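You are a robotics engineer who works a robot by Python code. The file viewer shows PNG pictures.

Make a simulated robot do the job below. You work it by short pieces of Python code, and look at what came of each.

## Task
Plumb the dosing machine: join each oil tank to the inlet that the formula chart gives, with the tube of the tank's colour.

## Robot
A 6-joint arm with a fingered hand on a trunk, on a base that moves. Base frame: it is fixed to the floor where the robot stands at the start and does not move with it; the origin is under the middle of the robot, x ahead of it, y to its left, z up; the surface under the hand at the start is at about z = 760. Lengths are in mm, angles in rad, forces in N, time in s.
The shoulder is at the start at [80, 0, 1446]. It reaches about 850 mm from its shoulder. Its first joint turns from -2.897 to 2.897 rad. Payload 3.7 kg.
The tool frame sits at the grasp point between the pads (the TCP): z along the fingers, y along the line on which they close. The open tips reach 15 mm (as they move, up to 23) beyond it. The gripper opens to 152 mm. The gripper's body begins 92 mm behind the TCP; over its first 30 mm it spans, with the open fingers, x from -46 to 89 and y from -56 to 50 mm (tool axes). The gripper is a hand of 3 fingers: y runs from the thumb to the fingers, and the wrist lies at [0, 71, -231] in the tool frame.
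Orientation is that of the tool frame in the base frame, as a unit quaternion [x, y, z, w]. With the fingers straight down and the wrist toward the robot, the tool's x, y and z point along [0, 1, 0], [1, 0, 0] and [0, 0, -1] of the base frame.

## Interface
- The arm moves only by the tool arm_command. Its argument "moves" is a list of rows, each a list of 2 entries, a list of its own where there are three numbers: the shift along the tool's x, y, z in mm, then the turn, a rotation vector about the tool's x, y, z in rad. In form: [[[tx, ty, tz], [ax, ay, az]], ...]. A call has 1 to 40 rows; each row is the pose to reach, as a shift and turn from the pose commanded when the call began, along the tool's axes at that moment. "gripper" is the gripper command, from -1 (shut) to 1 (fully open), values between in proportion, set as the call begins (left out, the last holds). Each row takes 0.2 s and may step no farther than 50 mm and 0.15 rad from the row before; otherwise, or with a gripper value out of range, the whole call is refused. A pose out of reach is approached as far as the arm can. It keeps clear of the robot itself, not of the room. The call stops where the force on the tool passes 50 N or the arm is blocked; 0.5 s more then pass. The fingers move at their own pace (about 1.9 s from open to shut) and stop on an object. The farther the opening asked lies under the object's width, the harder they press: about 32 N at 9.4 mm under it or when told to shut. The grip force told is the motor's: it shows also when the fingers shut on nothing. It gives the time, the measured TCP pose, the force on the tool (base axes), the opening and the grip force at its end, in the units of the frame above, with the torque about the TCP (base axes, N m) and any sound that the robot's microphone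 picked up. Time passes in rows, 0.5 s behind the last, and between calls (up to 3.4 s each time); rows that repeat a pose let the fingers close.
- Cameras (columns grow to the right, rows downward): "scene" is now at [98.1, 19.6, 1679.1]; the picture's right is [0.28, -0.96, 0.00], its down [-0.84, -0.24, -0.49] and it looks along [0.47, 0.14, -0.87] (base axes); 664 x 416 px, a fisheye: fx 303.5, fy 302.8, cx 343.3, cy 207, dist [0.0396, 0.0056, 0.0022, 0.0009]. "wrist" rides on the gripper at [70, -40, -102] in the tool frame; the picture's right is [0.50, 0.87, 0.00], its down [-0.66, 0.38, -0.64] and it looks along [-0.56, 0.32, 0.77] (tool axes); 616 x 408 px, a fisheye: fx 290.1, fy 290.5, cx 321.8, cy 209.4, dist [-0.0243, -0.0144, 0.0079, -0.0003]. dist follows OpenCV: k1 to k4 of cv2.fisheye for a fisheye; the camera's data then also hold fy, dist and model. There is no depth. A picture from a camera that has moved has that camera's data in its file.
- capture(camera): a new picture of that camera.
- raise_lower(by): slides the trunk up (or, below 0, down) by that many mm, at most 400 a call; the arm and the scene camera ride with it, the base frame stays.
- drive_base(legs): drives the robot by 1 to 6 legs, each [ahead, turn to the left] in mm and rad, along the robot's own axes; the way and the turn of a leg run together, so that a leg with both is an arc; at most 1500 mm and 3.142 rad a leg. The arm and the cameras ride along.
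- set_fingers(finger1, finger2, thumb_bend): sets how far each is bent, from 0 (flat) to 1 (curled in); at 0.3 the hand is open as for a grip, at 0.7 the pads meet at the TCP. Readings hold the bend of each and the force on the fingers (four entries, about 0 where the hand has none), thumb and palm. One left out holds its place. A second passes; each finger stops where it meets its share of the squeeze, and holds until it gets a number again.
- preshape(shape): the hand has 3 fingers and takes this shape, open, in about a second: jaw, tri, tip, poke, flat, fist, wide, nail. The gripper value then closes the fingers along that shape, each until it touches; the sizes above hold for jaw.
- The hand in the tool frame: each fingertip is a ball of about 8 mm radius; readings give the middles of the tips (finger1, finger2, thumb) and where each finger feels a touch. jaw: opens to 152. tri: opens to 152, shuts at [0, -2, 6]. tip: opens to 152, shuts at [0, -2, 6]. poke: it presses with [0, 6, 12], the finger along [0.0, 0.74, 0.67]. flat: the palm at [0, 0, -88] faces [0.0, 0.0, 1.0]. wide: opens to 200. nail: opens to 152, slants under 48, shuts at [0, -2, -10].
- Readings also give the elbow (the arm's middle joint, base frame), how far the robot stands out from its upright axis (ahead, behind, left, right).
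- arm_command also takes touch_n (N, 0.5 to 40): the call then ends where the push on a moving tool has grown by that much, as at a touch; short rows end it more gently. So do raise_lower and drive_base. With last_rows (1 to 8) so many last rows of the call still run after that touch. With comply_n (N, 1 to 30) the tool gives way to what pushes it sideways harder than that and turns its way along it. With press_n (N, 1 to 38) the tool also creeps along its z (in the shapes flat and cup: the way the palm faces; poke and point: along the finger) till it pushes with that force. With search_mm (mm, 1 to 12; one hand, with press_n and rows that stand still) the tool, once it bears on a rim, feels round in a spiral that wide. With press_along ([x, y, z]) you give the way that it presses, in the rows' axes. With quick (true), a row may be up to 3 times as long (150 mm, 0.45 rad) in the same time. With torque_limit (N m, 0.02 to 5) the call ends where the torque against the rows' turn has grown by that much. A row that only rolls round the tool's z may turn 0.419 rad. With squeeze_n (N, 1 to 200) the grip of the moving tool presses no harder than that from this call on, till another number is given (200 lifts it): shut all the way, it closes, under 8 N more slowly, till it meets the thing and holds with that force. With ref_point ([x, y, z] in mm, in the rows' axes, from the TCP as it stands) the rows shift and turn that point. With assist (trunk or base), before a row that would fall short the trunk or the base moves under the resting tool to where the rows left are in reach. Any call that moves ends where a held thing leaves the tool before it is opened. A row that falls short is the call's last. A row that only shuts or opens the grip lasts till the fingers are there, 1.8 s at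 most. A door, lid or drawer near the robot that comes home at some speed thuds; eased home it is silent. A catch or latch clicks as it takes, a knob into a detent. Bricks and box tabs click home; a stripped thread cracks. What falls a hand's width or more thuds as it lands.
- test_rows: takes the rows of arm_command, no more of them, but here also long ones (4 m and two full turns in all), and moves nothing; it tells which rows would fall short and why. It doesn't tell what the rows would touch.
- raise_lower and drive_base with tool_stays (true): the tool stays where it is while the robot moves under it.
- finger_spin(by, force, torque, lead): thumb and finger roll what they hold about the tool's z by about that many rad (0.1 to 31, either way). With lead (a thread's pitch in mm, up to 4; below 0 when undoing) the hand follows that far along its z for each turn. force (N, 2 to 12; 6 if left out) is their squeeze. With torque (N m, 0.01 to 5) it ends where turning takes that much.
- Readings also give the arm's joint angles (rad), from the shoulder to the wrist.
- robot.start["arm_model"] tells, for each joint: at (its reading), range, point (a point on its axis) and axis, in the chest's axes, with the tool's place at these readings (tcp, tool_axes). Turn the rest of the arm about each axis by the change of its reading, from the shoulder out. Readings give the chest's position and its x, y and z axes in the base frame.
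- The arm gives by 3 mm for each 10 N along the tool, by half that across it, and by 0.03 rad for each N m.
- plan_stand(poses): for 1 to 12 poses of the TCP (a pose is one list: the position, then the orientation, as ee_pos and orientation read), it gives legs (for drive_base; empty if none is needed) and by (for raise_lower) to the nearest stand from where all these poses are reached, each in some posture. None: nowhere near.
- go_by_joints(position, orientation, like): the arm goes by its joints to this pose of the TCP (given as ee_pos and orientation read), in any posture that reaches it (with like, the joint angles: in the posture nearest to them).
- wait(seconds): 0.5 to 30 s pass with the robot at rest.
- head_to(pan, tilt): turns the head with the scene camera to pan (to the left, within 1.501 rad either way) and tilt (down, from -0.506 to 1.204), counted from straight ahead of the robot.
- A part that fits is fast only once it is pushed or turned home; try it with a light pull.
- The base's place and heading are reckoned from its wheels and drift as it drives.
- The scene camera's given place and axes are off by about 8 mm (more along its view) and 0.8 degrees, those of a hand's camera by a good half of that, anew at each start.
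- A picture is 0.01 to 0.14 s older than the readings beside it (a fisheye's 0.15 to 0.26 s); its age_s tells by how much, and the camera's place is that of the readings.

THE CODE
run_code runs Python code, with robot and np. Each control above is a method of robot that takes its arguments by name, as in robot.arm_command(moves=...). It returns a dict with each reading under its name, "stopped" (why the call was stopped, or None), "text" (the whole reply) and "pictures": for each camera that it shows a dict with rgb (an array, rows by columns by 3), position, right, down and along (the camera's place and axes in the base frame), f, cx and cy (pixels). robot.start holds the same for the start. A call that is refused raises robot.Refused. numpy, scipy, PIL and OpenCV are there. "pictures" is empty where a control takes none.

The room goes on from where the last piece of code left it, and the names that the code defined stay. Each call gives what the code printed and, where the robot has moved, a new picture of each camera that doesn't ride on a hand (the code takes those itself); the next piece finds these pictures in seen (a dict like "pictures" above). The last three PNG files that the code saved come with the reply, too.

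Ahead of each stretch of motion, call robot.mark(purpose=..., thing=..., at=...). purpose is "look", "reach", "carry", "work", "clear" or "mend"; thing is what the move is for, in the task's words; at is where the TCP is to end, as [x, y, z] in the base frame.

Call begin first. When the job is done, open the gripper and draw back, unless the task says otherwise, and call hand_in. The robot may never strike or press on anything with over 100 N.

Request:
begin()

```text
The code runs in /workdir/runs/start0.
clock: 0.0
ee_pos: [537.3, -42.7, 923.0]
orientation: [0.707, 0.707, 0.0, 0.0]
wrist_force: [-0.7, -0.1, -0.2]
torque: [0.0, -0.02, 0.0]
width: 151.9
gripper_force: 0.1
shape: jaw
bend: [0.3, 0.3, 0.3]
finger forces: [0.0, 0.1, 0.0, 0.1, 0.1, 0.0]
fingertips: [[72.9, 42.0, 5.8], [-73.0, 42.4, 6.1], [0.2, -83.4, 5.8]]
joint angles: [0.082, 0.874, 0.0, 0.44, -0.058, -2.011, -0.087]
elbow: [359.9, -22.1, 1252.3]
trunk travel left (down, up): [-806.0, 34.0]
robot x, y, heading: [-0.5, 5.3, 0.001]
stands out: [660.0, 268.0, 304.0, 304.0]
chest position: [-0.1, 0.3, 1446.1]
chest axes: [[1.0, 0.0, 0.0], [0.0, 1.0, 0.0], [0.0, 0.0, 1.0]]
head pan, tilt: [0.281, 1.061]
at 0 s; pictures: scene
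```

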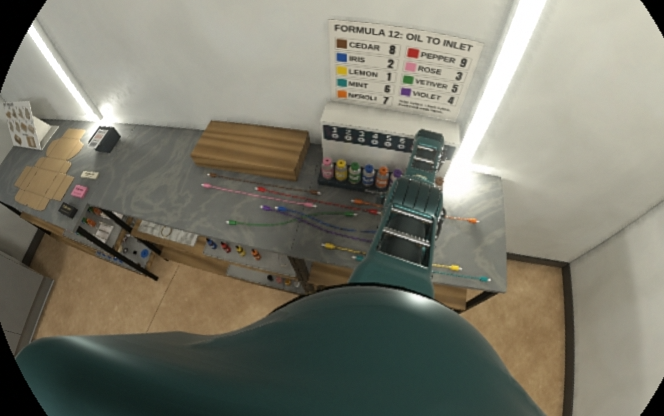

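```python
import numpy as np, cv2
from PIL import Image
print(robot.start.keys())
for k,v in robot.start.items():
    if k not in('pictures','text'): print(k, v)
s=robot.capture(camera='scene'); w=robot.capture(camera='wrist')
print(s['text'], w['text'])
ps=s['pictures']['scene']; pw=w['pictures']['wrist']
print({k:v for k,v in ps.items() if k!='rgb'})
print({k:v for k,v in pw.items() if k!='rgb'})
def save(p,name,box=None,sc=2):
    im=Image.fromarray(p['rgb'] if isinstance(p,dict) else p)
    if box: im=im.crop(box)
    im=im.resize((int(im.width*sc),int(im.height*sc)),Image.LANCZOS); im.save(name)
save(ps,'a.png',(180,0,530,310),4)
save(pw,'b.png',None,2)
```

```text
dict_keys(['stopped', 'text', 'clock', 'ee_pos', 'orientation', 'wrist_force', 'torque', 'width', 'gripper_force', 'shape', 'bend', 'finger forces', 'fingertips', 'joint angles', 'elbow', 'trunk travel left (down, up)', 'robot x, y, heading', 'stands out', 'chest position', 'chest axes', 'head pan, tilt', 'pictures', 'arm_model'])
stopped None
clock 0.0
ee_pos [537.3, -42.7, 923.0]
orientation [0.707, 0.707, 0.0, 0.0]
wrist_force [-0.7, -0.1, -0.2]
torque [0.0, -0.02, 0.0]
width 151.9
gripper_force 0.1
shape jaw
bend [0.3, 0.3, 0.3]
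finger forces [0.0, 0.1, 0.0, 0.1, 0.1, 0.0]
fingertips [[72.9, 42.0, 5.8], [-73.0, 42.4, 6.1], [0.2, -83.4, 5.8]]
joint angles [0.082, 0.874, 0.0, 0.44, -0.058, -2.011, -0.087]
elbow [359.9, -22.1, 1252.3]
trunk travel left (down, up) [-806.0, 34.0]
robot x, y, heading [-0.5, 5.3, 0.001]
stands out [660.0, 268.0, 304.0, 304.0]
chest position [-0.1, 0.3, 1446.1]
chest axes [[1.0, 0.0, 0.0], [0.0, 1.0, 0.0], [0.0, 0.0, 1.0]]
head pan, tilt [0.281, 1.061]
arm_model {'at': [0.08203, 0.87441, 0.0, 0.43965, -0.05829, -2.0101, -0.08779], 'range': [[-2.86234, 2.86234], [-1.15192, 2.16421], [0.0, 0.0], [0.03491, 2.56563], [-2.86234, 2.86234], [-2.00713, 0.95993], [-3.00197, 3.00197]], 'point': [[79.9, 0.0, 98.3], [79.9, 0.0, 0.1], [158.2, -6.4, -65.6], [363.3, -23.3, -191.9], [435.2, -29.2, -247.1], [606.7, -43.3, -292.3], [561.7, -43.3, -345.9]], 'axis': [[0.0, 0.0, -1.0], [-0.082, -0.9966, 0.0], [0.0, 0.0, 0.0], [-0.082, -0.9966, 0.0], [0.964, -0.0793, -0.2537], [-0.0671, -0.9961, 0.0564], [-0.6428, -0.0001, -0.7661]], 'slides': [False, False, False, False, False, False, False], 'tcp': [536.0, -43.4, -522.8], 'tool_axes': [[0.0, 1.0, -0.0001], [1.0, 0.0, 0.0], [0.0, -0.0001, -1.0]]}
taken taken
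{'position': array([  98.1,   19.6, 1679.1]), 'right': array([ 0.2775, -0.9607,  0.    ]), 'down': array([-0.8386, -0.2422, -0.4879]), 'along': array([ 0.4688,  0.1354, -0.8729]), 'f': 303.5, 'cx': 343.3, 'cy': 207.0, 'fy': 302.8, 'dist': array([0.0396, 0.0056, 0.0022, 0.0009]), 'model': 'fisheye', 'age_s': 0.213}
{'position': array([ 495.7,   25.7, 1026.3]), 'right': array([8.66e-01, 5.00e-01, 7.00e-04]), 'down': array([ 0.3817, -0.662 ,  0.6451]), 'along': array([ 0.323 , -0.5584, -0.7642]), 'f': 290.1, 'cx': 321.8, 'cy': 209.4, 'fy': 290.5, 'dist': array([-0.0243, -0.0144,  0.0079, -0.0003]), 'model': 'fisheye', 'age_s': 0.216}
at 0 s; pictures: a.png, b.png
```

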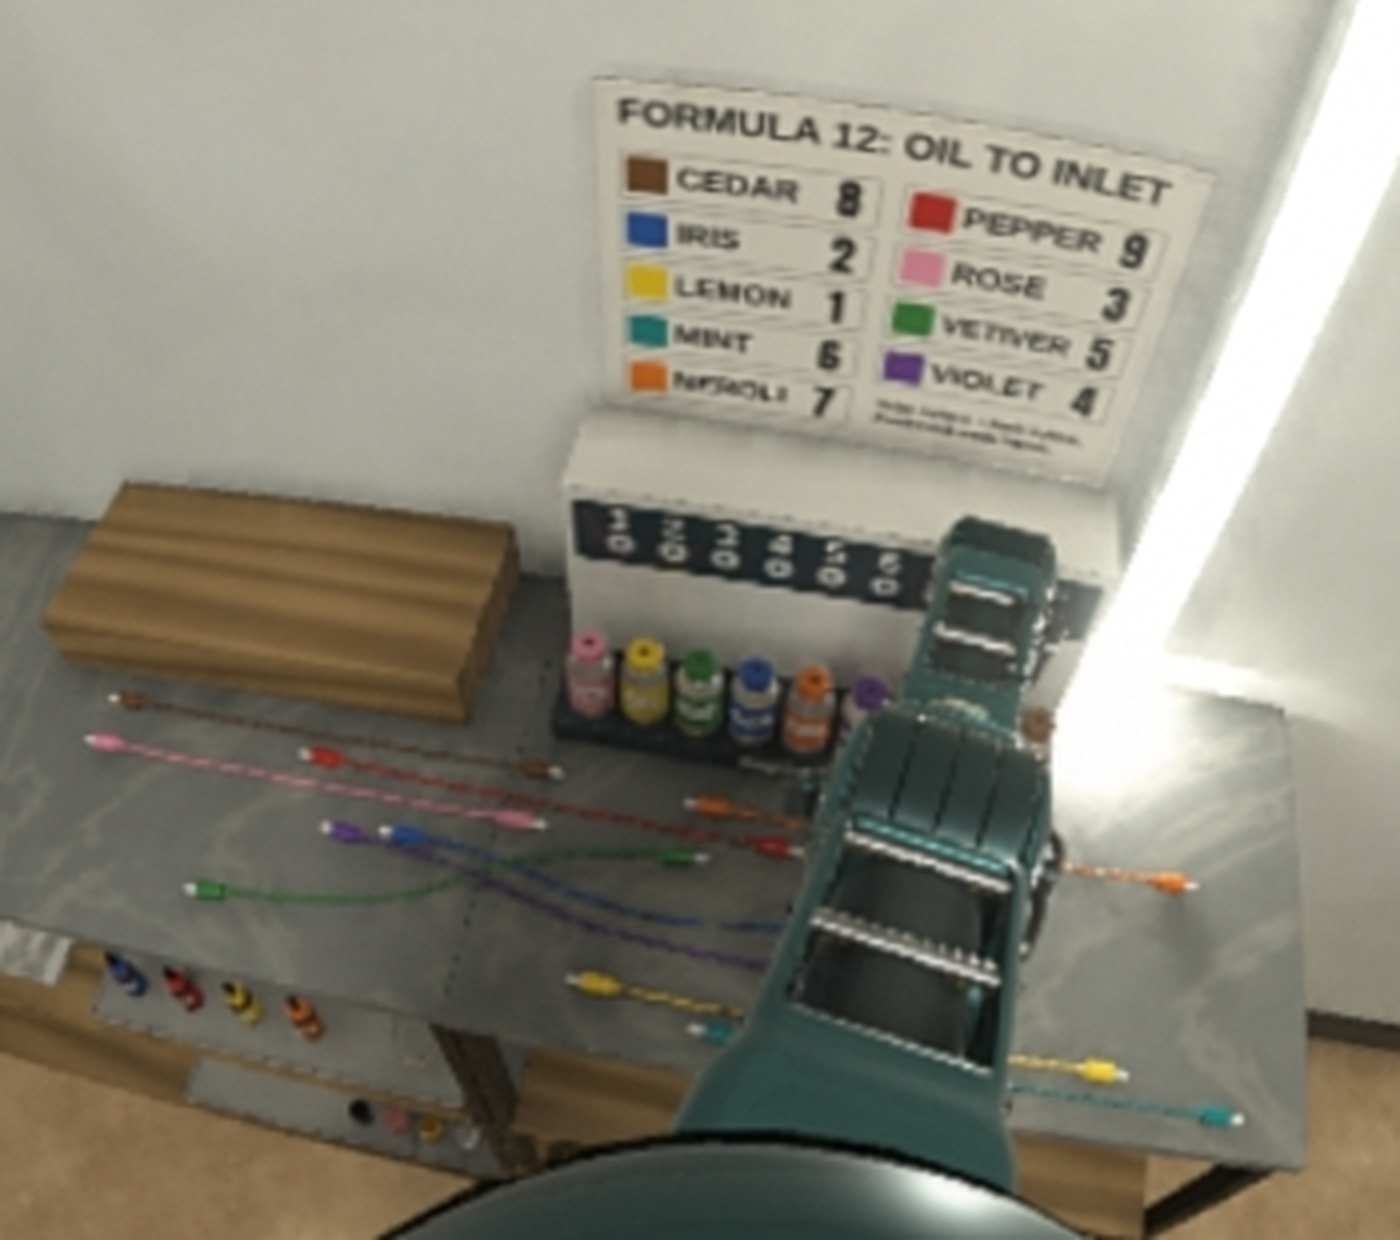

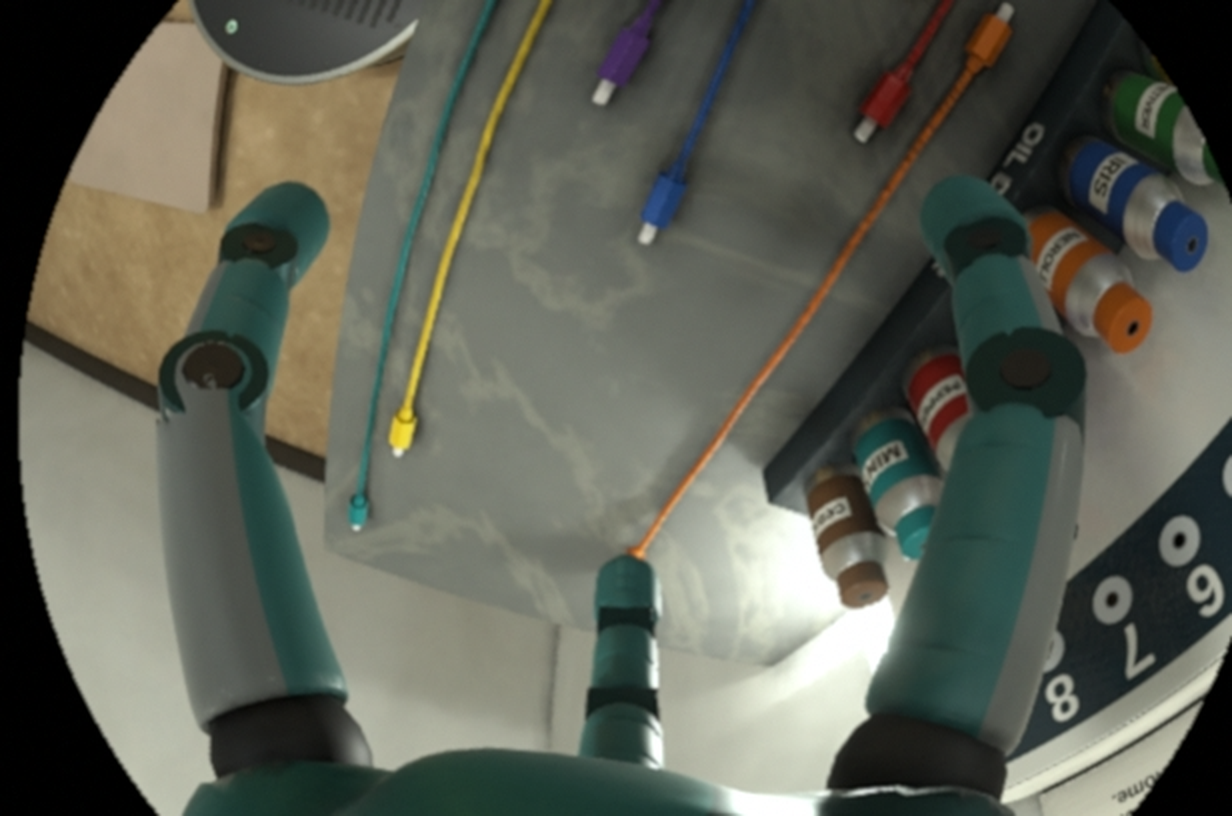

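```python
from scipy.spatial.transform import Rotation as R
def KD(p): return np.array([[p['f'],0,p['cx']],[0,p['fy'],p['cy']],[0,0,1.]]), np.array(p['dist'],float)
def Rc(p):
    M=np.array([p['right'],p['down'],p['along']],float).T
    U,_,Vt=np.linalg.svd(M); return U@Vt
def ray(p,u,v):
    K,D=KD(p)
    x=(u-K[0,2])/K[0,0]; y=(v-K[1,2])/K[1,1]
    td=np.hypot(x,y); t=td
    for i in range(20):
        f=t*(1+D[0]*t**2+D[1]*t**4+D[2]*t**6+D[3]*t**8)-td
        df=1+3*D[0]*t**2+5*D[1]*t**4+7*D[2]*t**6+9*D[3]*t**8
        t-=f/df
    d=np.array([np.sin(t)*x/td,np.sin(t)*y/td,np.cos(t)])
    return Rc(p)@d
def proj(p,P):
    P=np.asarray(P,float); sh=P.shape[:-1]
    q=(P.reshape(-1,3)-np.array(p['position']))@Rc(p)
    K,D=KD(p)
    r=np.hypot(q[:,0],q[:,1])+1e-12; t=np.arctan2(r,q[:,2])
    td=t*(1+D[0]*t**2+D[1]*t**4+D[2]*t**6+D[3]*t**8)
    return np.stack([K[0,0]*td*q[:,0]/r+K[0,2],K[1,1]*td*q[:,1]/r+K[1,2]],-1).reshape(sh+(2,))
def hit(p,u,v,z=760,ax=2):
    d=ray(p,u,v); o=np.array(p['position']); return o+d*(z-o[ax])/d[ax]
def tri(obs):
    A=np.zeros((3,3));b=np.zeros(3)
    for p,u,v in obs:
        d=ray(p,u,v); M=np.eye(3)-np.outer(d,d); A+=M; b+=M@np.array(p['position'])
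    X=np.linalg.solve(A,b)
    return X,[np.round(proj(p,X)-[u,v],1) for p,u,v in obs]
def cap(cam,n=4):
    L=[robot.capture(camera=cam)['pictures'][cam] for i in range(n)]
    p=dict(L[-1]); p['rgb']=np.mean([l['rgb'].astype(float) for l in L],0).round().astype(np.uint8); return p
def ortho(p,o,ex,ey,W,H,sc):
    # plane view: o top-left, ex, ey unit dirs, W,H mm, sc px/mm
    xs=(np.arange(int(W*sc)))/sc; ys=(np.arange(int(H*sc)))/sc
    P=np.array(o,float)+xs[None,:,None]*np.array(ex,float)+ys[:,None,None]*np.array(ey,float)
    uv=proj(p,P).astype(np.float32)
    return cv2.remap(p['rgb'],uv[...,0],uv[...,1],cv2.INTER_CUBIC)
def top(p,x0,x1,y0,y1,z,sc,name=None,grid=50):
    im=ortho(p,[x1,y1,z],[0,-1,0],[-1,0,0],y1-y0,x1-x0,sc).copy()
    if grid:
        ov=im.copy()
        for x in range(int(np.ceil(x0/grid)*grid),int(x1)+1,grid):
            r=int(round((x1-x)*sc)); cv2.line(ov,(0,r),(im.shape[1],r),(255,255,255),1); cv2.putText(im,str(x),(2,r-2),0,0.45,(255,255,0),1);cv2.putText(ov,str(x),(2,r-2),0,0.45,(255,255,0),1)
        for y in range(int(np.ceil(y0/grid)*grid),int(y1)+1,grid):
            c=int(round((y1-y)*sc)); cv2.line(ov,(c,0),(c,im.shape[0]),(255,255,255),1); cv2.putText(im,str(y),(c+2,12),0,0.45,(255,255,0),1);cv2.putText(ov,str(y),(c+2,12),0,0.45,(255,255,0),1)
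        im=cv2.addWeighted(im,0.75,ov,0.25,0)
    if name: Image.fromarray(im).save(name)
    return im
ps0=cap('scene',8); pw0=cap('wrist',8)
top(ps0,250,850,-450,750,767,1.4,'a.png')
top(pw0,300,750,-450,200,767,2.2,'b.png')
save(ps0,'c.png',(310,10,490,200),7)
```

```text
at 0 s; pictures: a.png, b.png, c.png
```

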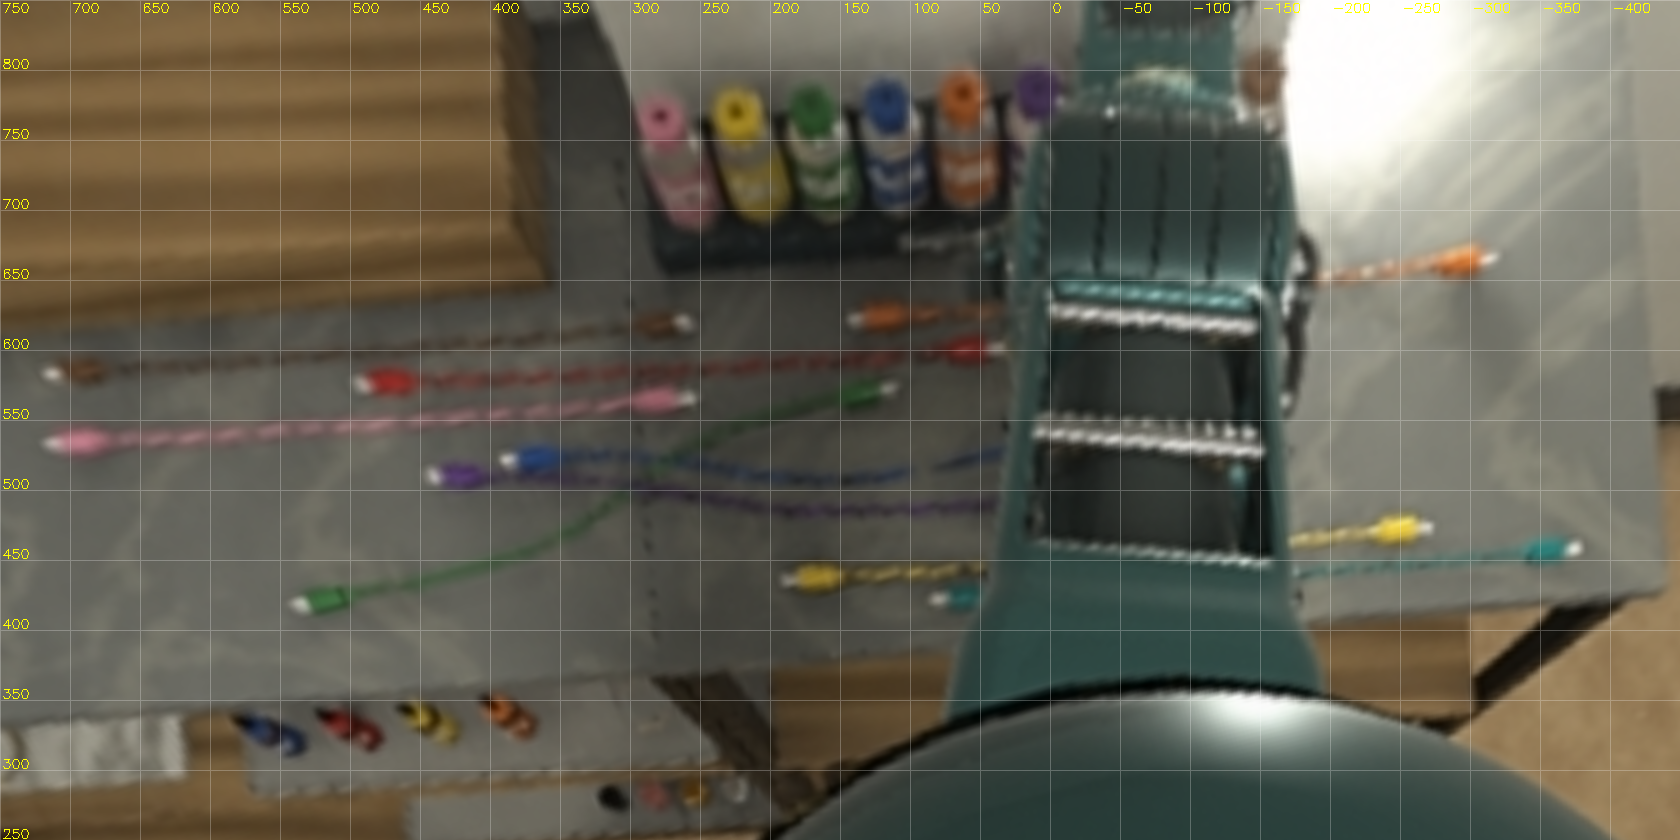

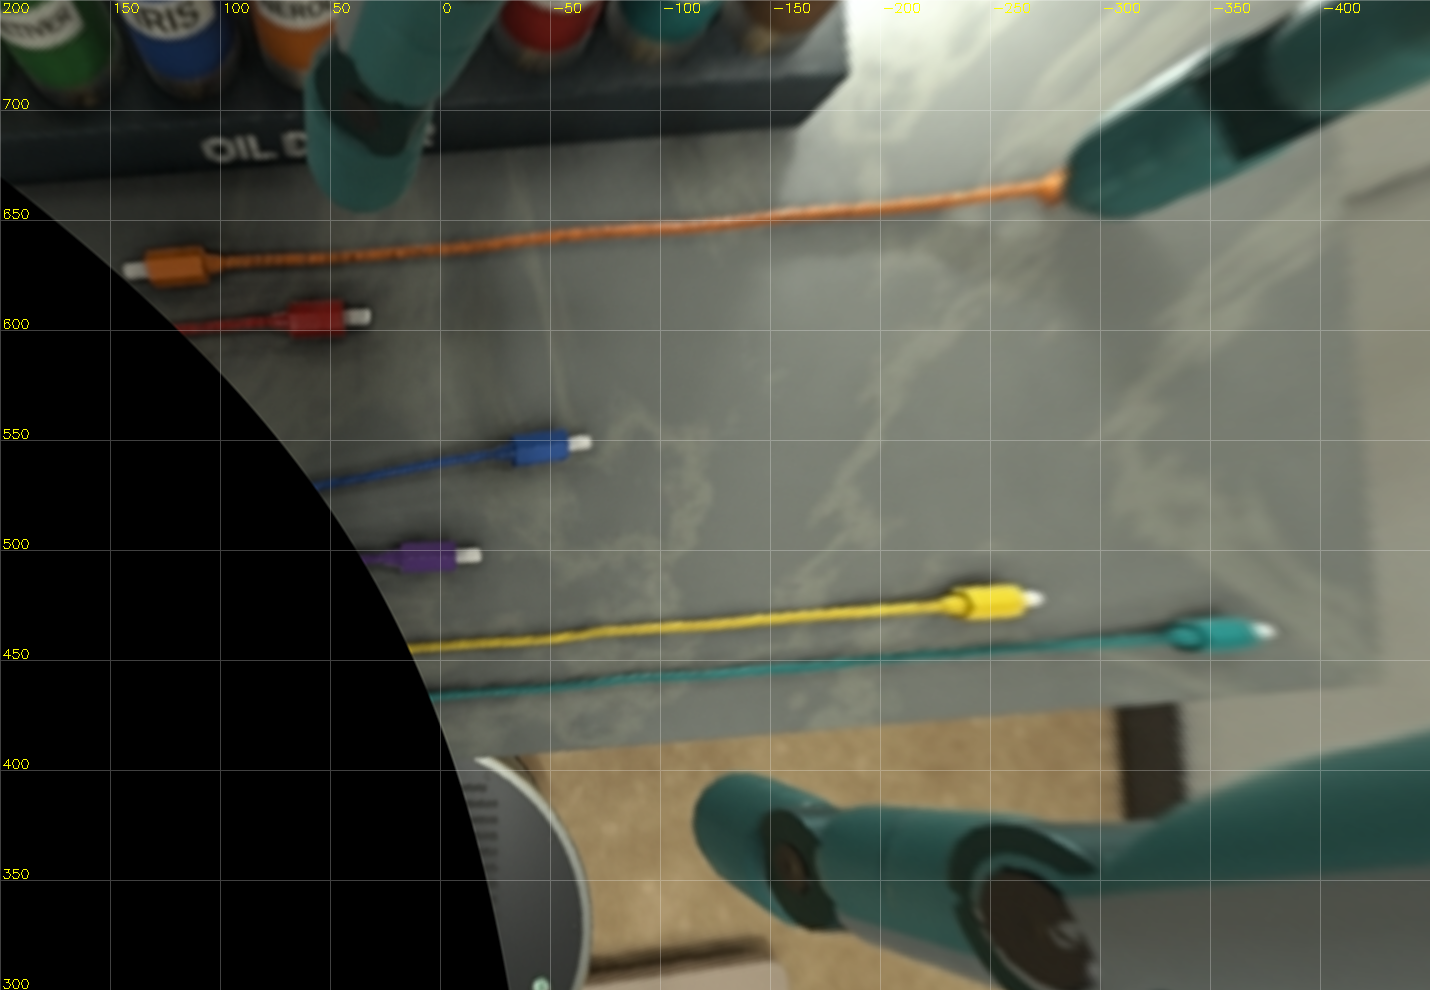

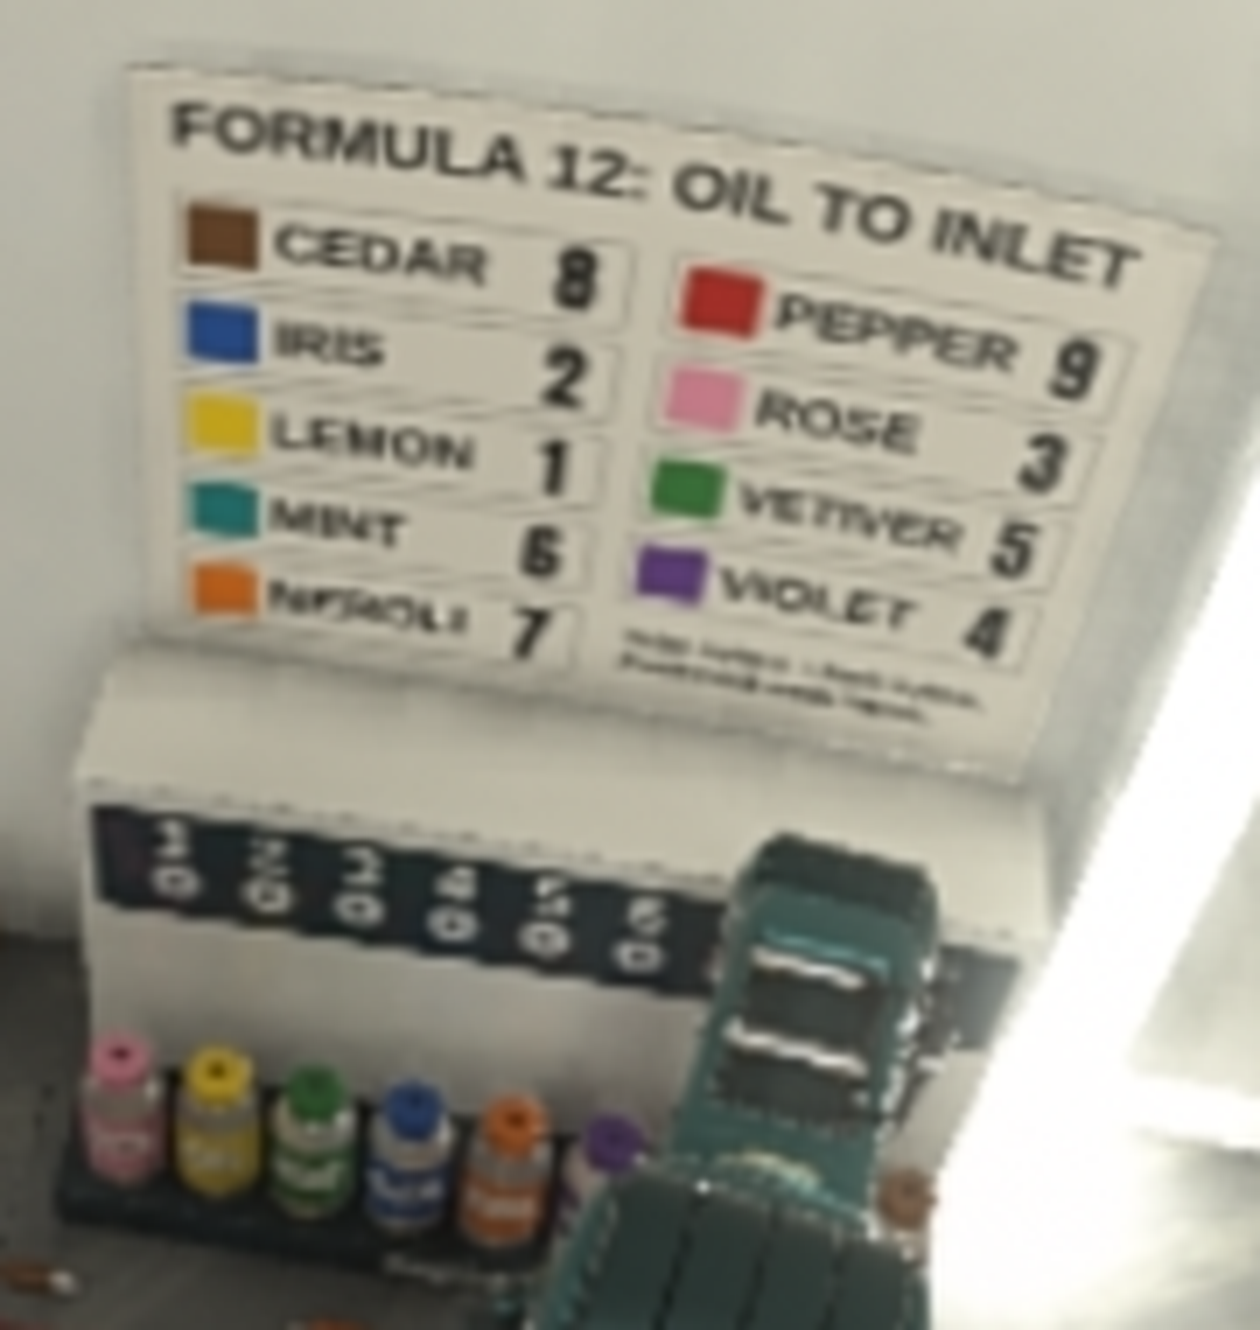

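```python
def crop(p,box,sc,name=None,step=10,marks=None):
    x0,y0,x1,y1=box
    M=np.array([[sc,0,-x0*sc],[0,sc,-y0*sc]],float)
    im=cv2.warpAffine(p['rgb'],M,(int((x1-x0)*sc),int((y1-y0)*sc)),flags=cv2.INTER_CUBIC)
    for x in range(int(np.ceil(x0/step)*step),int(x1),step):
        c=int((x-x0)*sc); cv2.line(im,(c,0),(c,8),(255,255,0),1); cv2.putText(im,str(x),(c-10,20),0,0.4,(255,255,0),1)
    for y in range(int(np.ceil(y0/step)*step),int(y1),step):
        r=int((y-y0)*sc); cv2.line(im,(0,r),(8,r),(255,255,0),1); cv2.putText(im,str(y),(10,r+4),0,0.4,(255,255,0),1)
    if marks is not None:
        for u,v in np.reshape(marks,(-1,2)):
            cv2.drawMarker(im,(int(round((u-x0)*sc)),int(round((v-y0)*sc))),(255,0,255),cv2.MARKER_CROSS,9,1)
    if name: Image.fromarray(im).save(name)
    return im
crop(ps0,(310,110,460,200),10,'a.png')
crop(pw0,(390,60,616,380),4,'b.png')
crop(pw0,(280,0,520,130),6,'c.png')
```

```text
at 0 s; pictures: a.png, b.png, c.png
```

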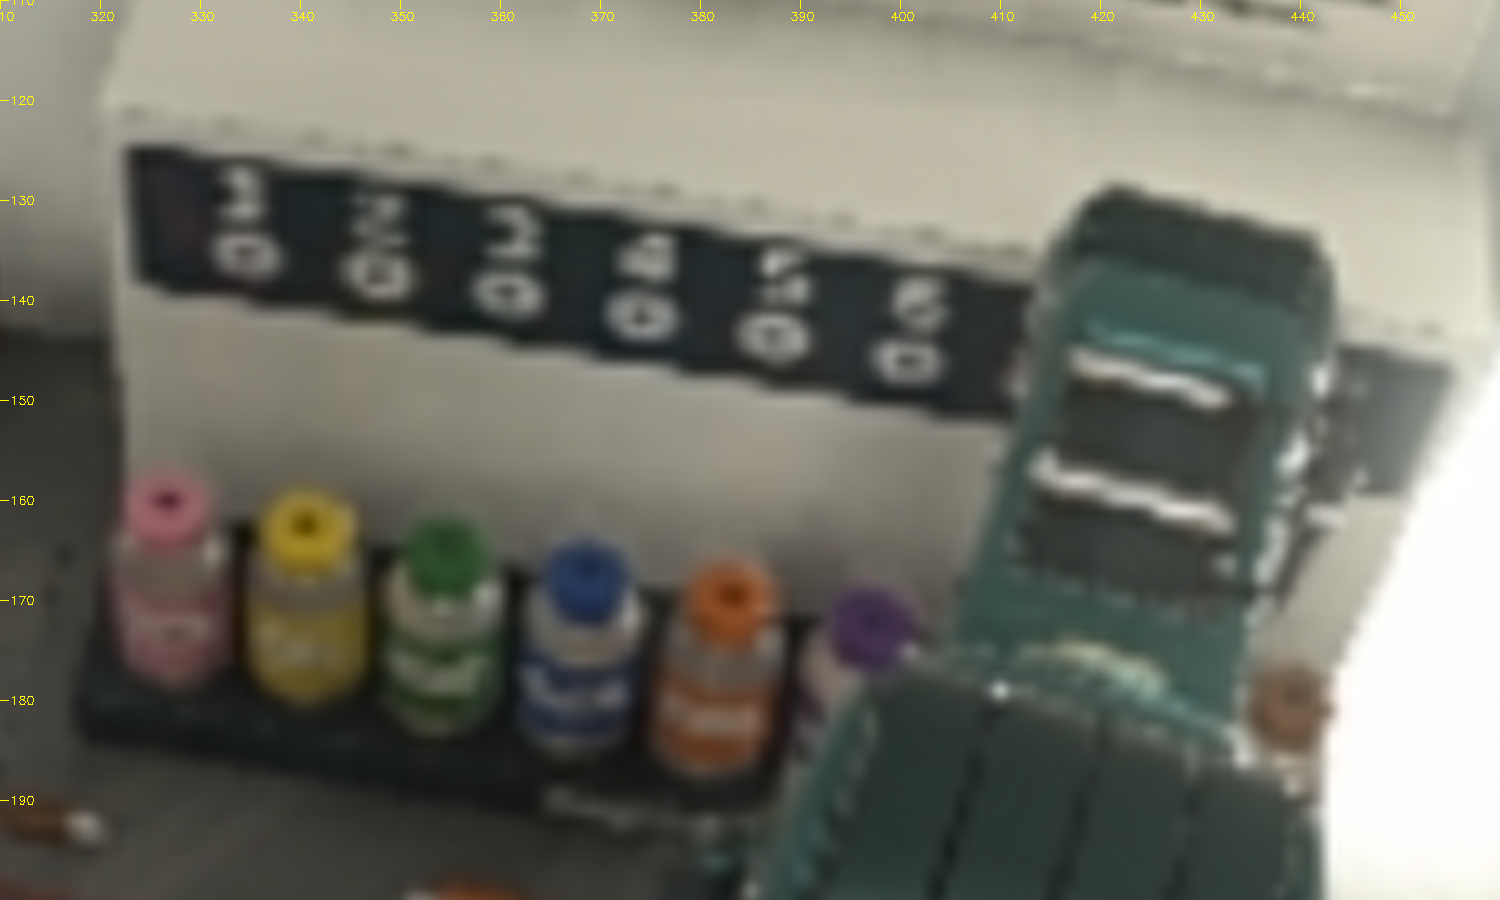

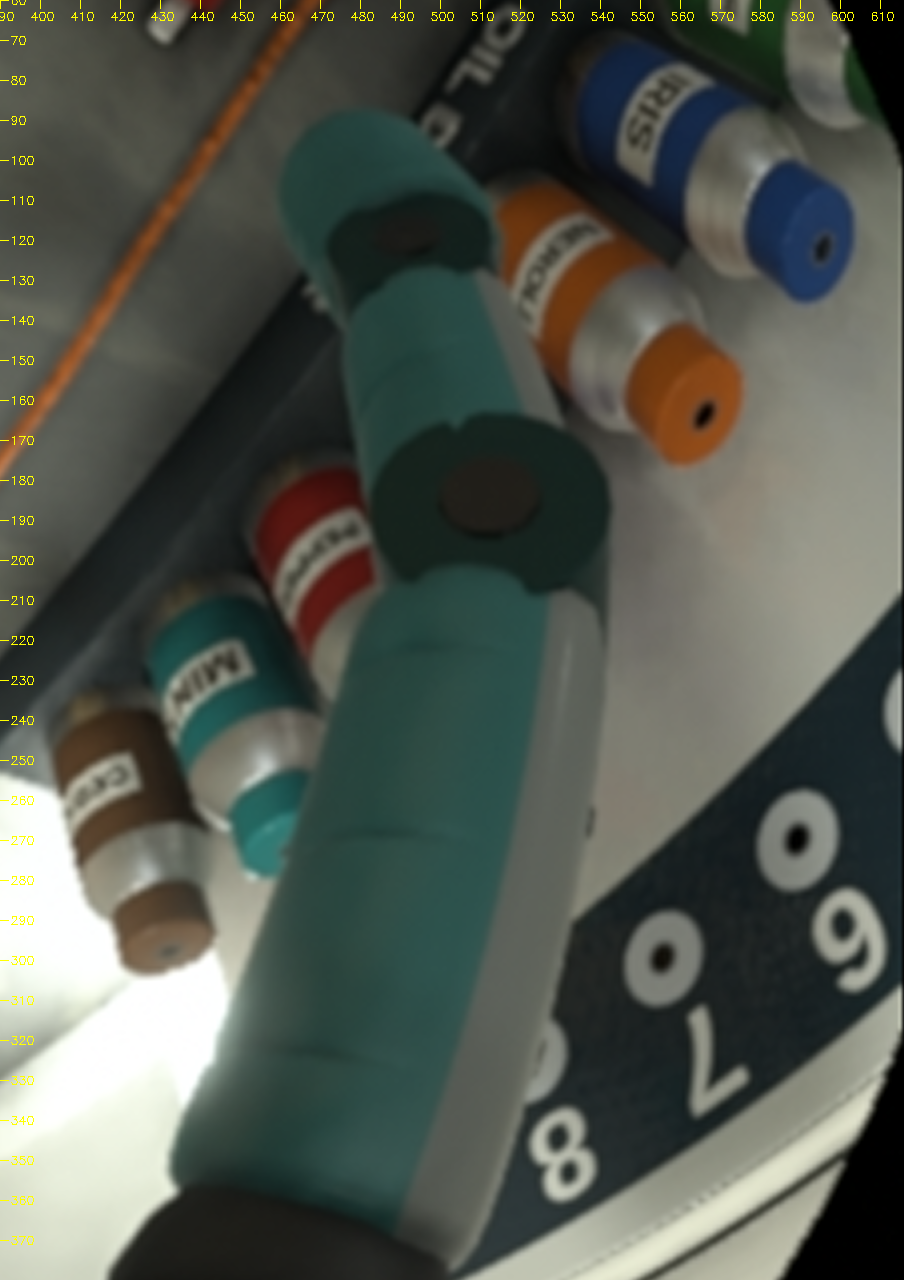

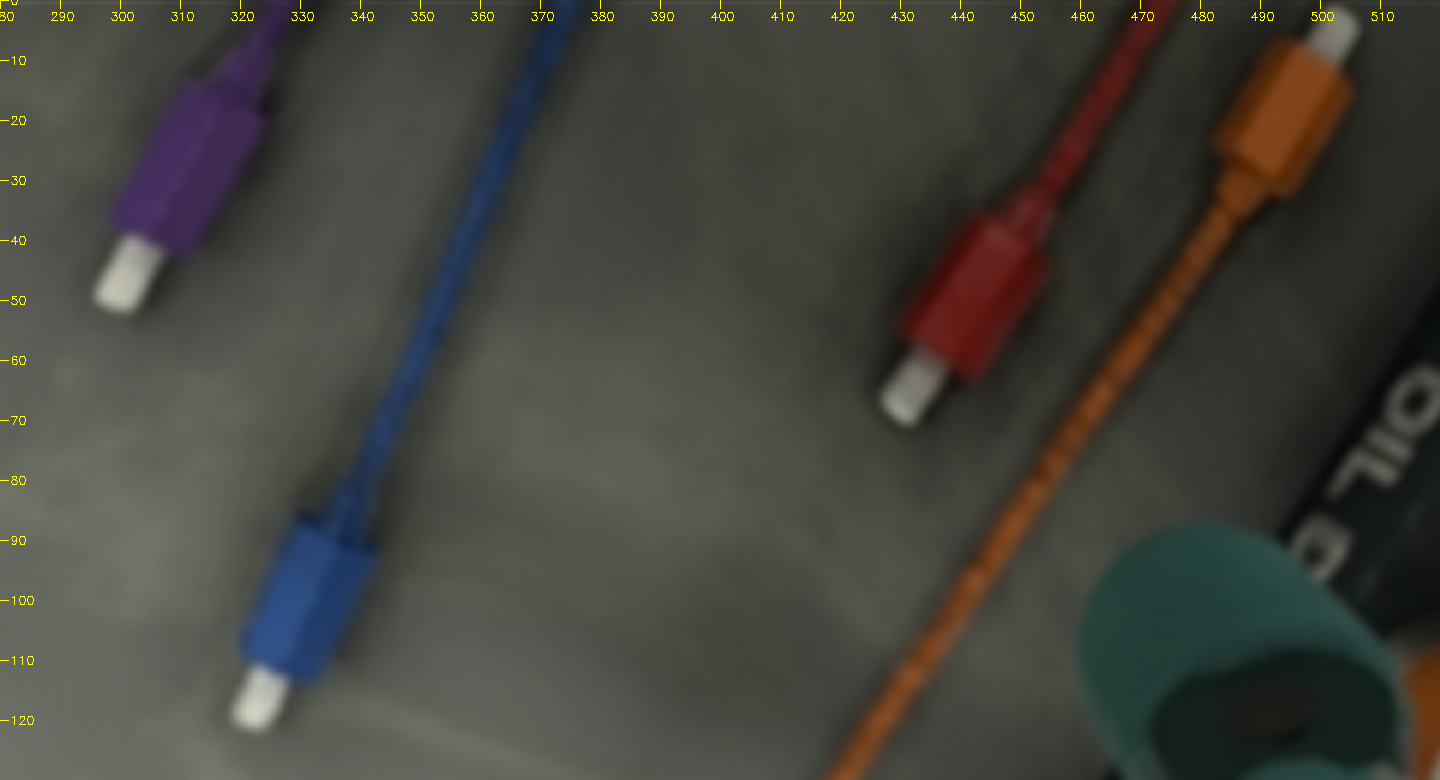

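```python
for n,a,b in [('blue',(368.8,167.2),(595.5,121.8)),('orange',(383.1,169.5),(566,163.3)),('brown',(439.3,179.7),(432.5,297.5)),('in6',(400.7,146.1),(589.2,269.7)),('orgtip',(351.5,199.8),(502.3,4.5))]:
    print(n,tri([(ps0,*a),(pw0,*b)]))
for a in [(326.9,159.9),(340.6,162.4),(354.4,164.8),(368.8,167.2),(383.1,169.5),(397.2,171.9),(439.3,179.7)]:
    print(hit(ps0,*a,z=860))
print(hit(pw0,555.5,299.4,z=950),hit(pw0,589.2,269.7,z=950))
for a in [(334.7,135.5),(347.7,137.4),(360.9,139.4),(374.2,141.6),(387.4,143.7),(400.7,146.1)]:
    print(hit(ps0,*a,z=950))
```

```text
blue (array([698.5134519 , 103.48775053, 876.76751952]), [array([ 0.6, -0.3]), array([ 0.2, -2.6])])
orange (array([699.99218639,  56.24431529, 879.07057811]), [array([ 0.4, -0. ]), array([ 0.7, -1.4])])
brown (array([ 718.79199166, -131.58825987,  874.6074959 ]), [array([-0.1, -0.2]), array([-0.8, -0.2])])
in6 (array([764.80413731,  17.963057  , 937.94005751]), [array([0.3, 0.1]), array([ 0.8, -0.7])])
orgtip (array([629.50412542, 142.96267813, 758.77792178]), [array([ 0. , -0.3]), array([-0.9, -0.5])])
[699.93824951 251.74743252 860.        ]
[702.37996979 203.67345619 860.        ]
[705.52015187 156.04626783 860.        ]
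[709.43843358 106.91431962 860.        ]
[713.89913619  58.42323239 860.        ]
[717.99442467  10.50468872 860.        ]
[ 729.19147214 -134.75866062  860.        ]
[730.13477182 -18.54374511 950.        ] [727.92554423  18.13729662 950.        ]
[736.91523719 233.04964334 950.        ]
[740.46240479 190.41112963 950.        ]
[744.06225921 147.52184335 950.        ]
[747.2273936  104.46219951 950.        ]
[751.04422412  61.99080454 950.        ]
[754.03863264  18.99820233 950.        ]
at 0 s; pictures: none, as the robot has not moved
```

```python
am=robot.start['arm_model']
Q0=np.array(am['at']); AX=np.array(am['axis'],float); PT=np.array(am['point'],float); RNG=np.array(am['range'])
for i in range(7):
    if np.linalg.norm(AX[i])>0: AX[i]/=np.linalg.norm(AX[i])
R0=R.from_matrix(np.array(am['tool_axes']).T).as_matrix(); P0=np.array(am['tcp'],float)
def rot(a,t): 
    a=np.asarray(a,float); K=np.array([[0,-a[2],a[1]],[a[2],0,-a[0]],[-a[1],a[0],0]]); return np.eye(3)+np.sin(t)*K+(1-np.cos(t))*K@K
def fk(q,full=False):
    Rm=np.eye(3); t=np.zeros(3); pts=[]
    for i in range(7):
        pts.append(Rm@PT[i]+t)
        if i==2: continue
        Ri=rot(AX[i],q[i]-Q0[i]); t=Rm@(PT[i]-Ri@PT[i])+t; Rm=Rm@Ri
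    if full: return Rm@P0+t,Rm@R0,pts
    return Rm@P0+t,Rm@R0
WT=R0.T@(PT[5]-P0); SH=PT[1]
L1=np.linalg.norm(PT[3]-SH); L2=np.linalg.norm(PT[5]-PT[3])
def el(v): return np.arctan2(v[2],np.hypot(v[0],v[1]))
E1=el(PT[3]-SH); E2=el(PT[5]-PT[3]); AZ0=np.arctan2((PT[5]-SH)[1],(PT[5]-SH)[0])
print(WT,L1,L2,E1,E2,AZ0)
def wrap(a): return (a+np.pi)%(2*np.pi)-np.pi
def ik(p,Rt):
    # chest frame; returns list of q
    W=p+Rt@WT-SH; d=np.linalg.norm(W)
    c=(d*d-L1*L1-L2*L2)/(2*L1*L2)
    if abs(c)>1: return []
    b=np.arccos(c); e1=el(W)-np.arctan2(L2*np.sin(b),L1+L2*np.cos(b))
    q=Q0.copy(); q[0]=Q0[0]-(np.arctan2(W[1],W[0])-AZ0); q[1]=Q0[1]+(e1-E1); q[3]=Q0[3]+(b-(E2-E1))
    Ra=rot(AX[0],q[0]-Q0[0])@rot(AX[1],q[1]-Q0[1])@rot(AX[3],q[3]-Q0[3])
    M=Ra.T@Rt@R0.T
    a5,a6,a7=AX[4],AX[5],AX[6]; v=M@a7
    g=np.arccos(np.clip(v@a5,-1,1)); out=[]
    for q6 in(-g,g):
        u=rot(a6,q6-Q0[5])@a7
        up=u-a5*(u@a5); vp=v-a5*(v@a5)
        d5=np.arctan2(a5@np.cross(up,vp),up@vp)
        N=(rot(a5,d5)@rot(a6,q6-Q0[5])).T@M
        w=N@a6; d7=np.arctan2(a7@np.cross(a6,w),a6@w)
        qq=q.copy(); qq[4]=wrap(Q0[4]+d5); qq[5]=q6; qq[6]=wrap(Q0[6]+d7); out.append(qq)
    return out
def margin(q):
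    i=[0,1,3,4,5,6]; return np.min(np.minimum(q[i]-RNG[i,0],RNG[i,1]-q[i]))
qt=np.array([.3,.6,0,1.,.5,-1.2,1.]); print(ik(*fk(qt)))
# finger geometry in tool frame from the wrist picture
Rt0=R.from_quat(robot.start['orientation']).as_matrix(); p0=np.array(robot.start['ee_pos'])
camT=dict(pw0); camT['position']=Rt0.T@(pw0['position']-p0)
for k in('right','down','along'): camT[k]=Rt0.T@pw0[k]
print({k:camT[k] for k in('position','right','down','along')})
tips=np.array(robot.start['fingertips'])
crop(pw0,(0,0,616,408),2.4,'a.png',20,proj(camT,tips))
def onplane(uv,n,off):
    d=ray(camT,*uv); o=camT['position']; return o+d*(off-o@n)/(d@n)
for uv in [(128,122),(106,184),(150,372)]: print('thumb',onplane(uv,np.array([1.,0,0]),8))
print(robot.test_rows(moves=[[[0,0,-50],[0,0,0]]]))
```

```text
[ 7.69499996e-02  7.07000000e+01 -2.30500009e+02] 343.10705326472083 264.0524947808674 -0.593893554381199 -0.39004217671590385 -0.0820100284243006
[array([ 0.29994802,  0.59993782,  0.        ,  1.00011759,  0.49997042,
       -1.19999265,  1.00007742]), array([ 0.29994802,  0.59993782,  0.        ,  1.00011759, -2.64167438,
        1.19999265, -2.14149196])]
{'position': array([  68.4,  -41.6, -103.3]), 'right': array([ 5.00e-01,  8.66e-01, -7.00e-04]), 'down': array([-0.662 ,  0.3817, -0.6451]), 'along': array([-0.5584,  0.323 ,  0.7642])}
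thumb [  8.         -87.2151601  -19.60047332]
thumb [  8.         -75.67204734 -50.58981162]
thumb [  8.         -44.93862017 -91.78905513]
{'stopped': None, 'text': 'would fall short: row 1 (row 1: joint 5 at its end (1 is at the shoulder); short by 49.0 mm and 0.0 rad; no clear posture reaches the last pose from here; with assist the robot looks for a place from which the rows are in reach)\nfingertips at the last pose, as now bent (base frame): [[578.0, 30.0, 967.0], [578.0, -116.0, 967.0], [452.0, -43.0, 967.0]]', 'would fall short': 'row 1 (row 1: joint 5 at its end (1 is at the shoulder); short by 49.0 mm and 0.0 rad; no clear posture reaches the last pose from here; with assist the robot looks for a place from which the rows are in reach)', 'fingertips at the last pose, as now bent (base frame)': [[578.0, 30.0, 967.0], [578.0, -116.0, 967.0], [452.0, -43.0, 967.0]], 'pictures': {}}
at 0 s; pictures: scene, a.png
```

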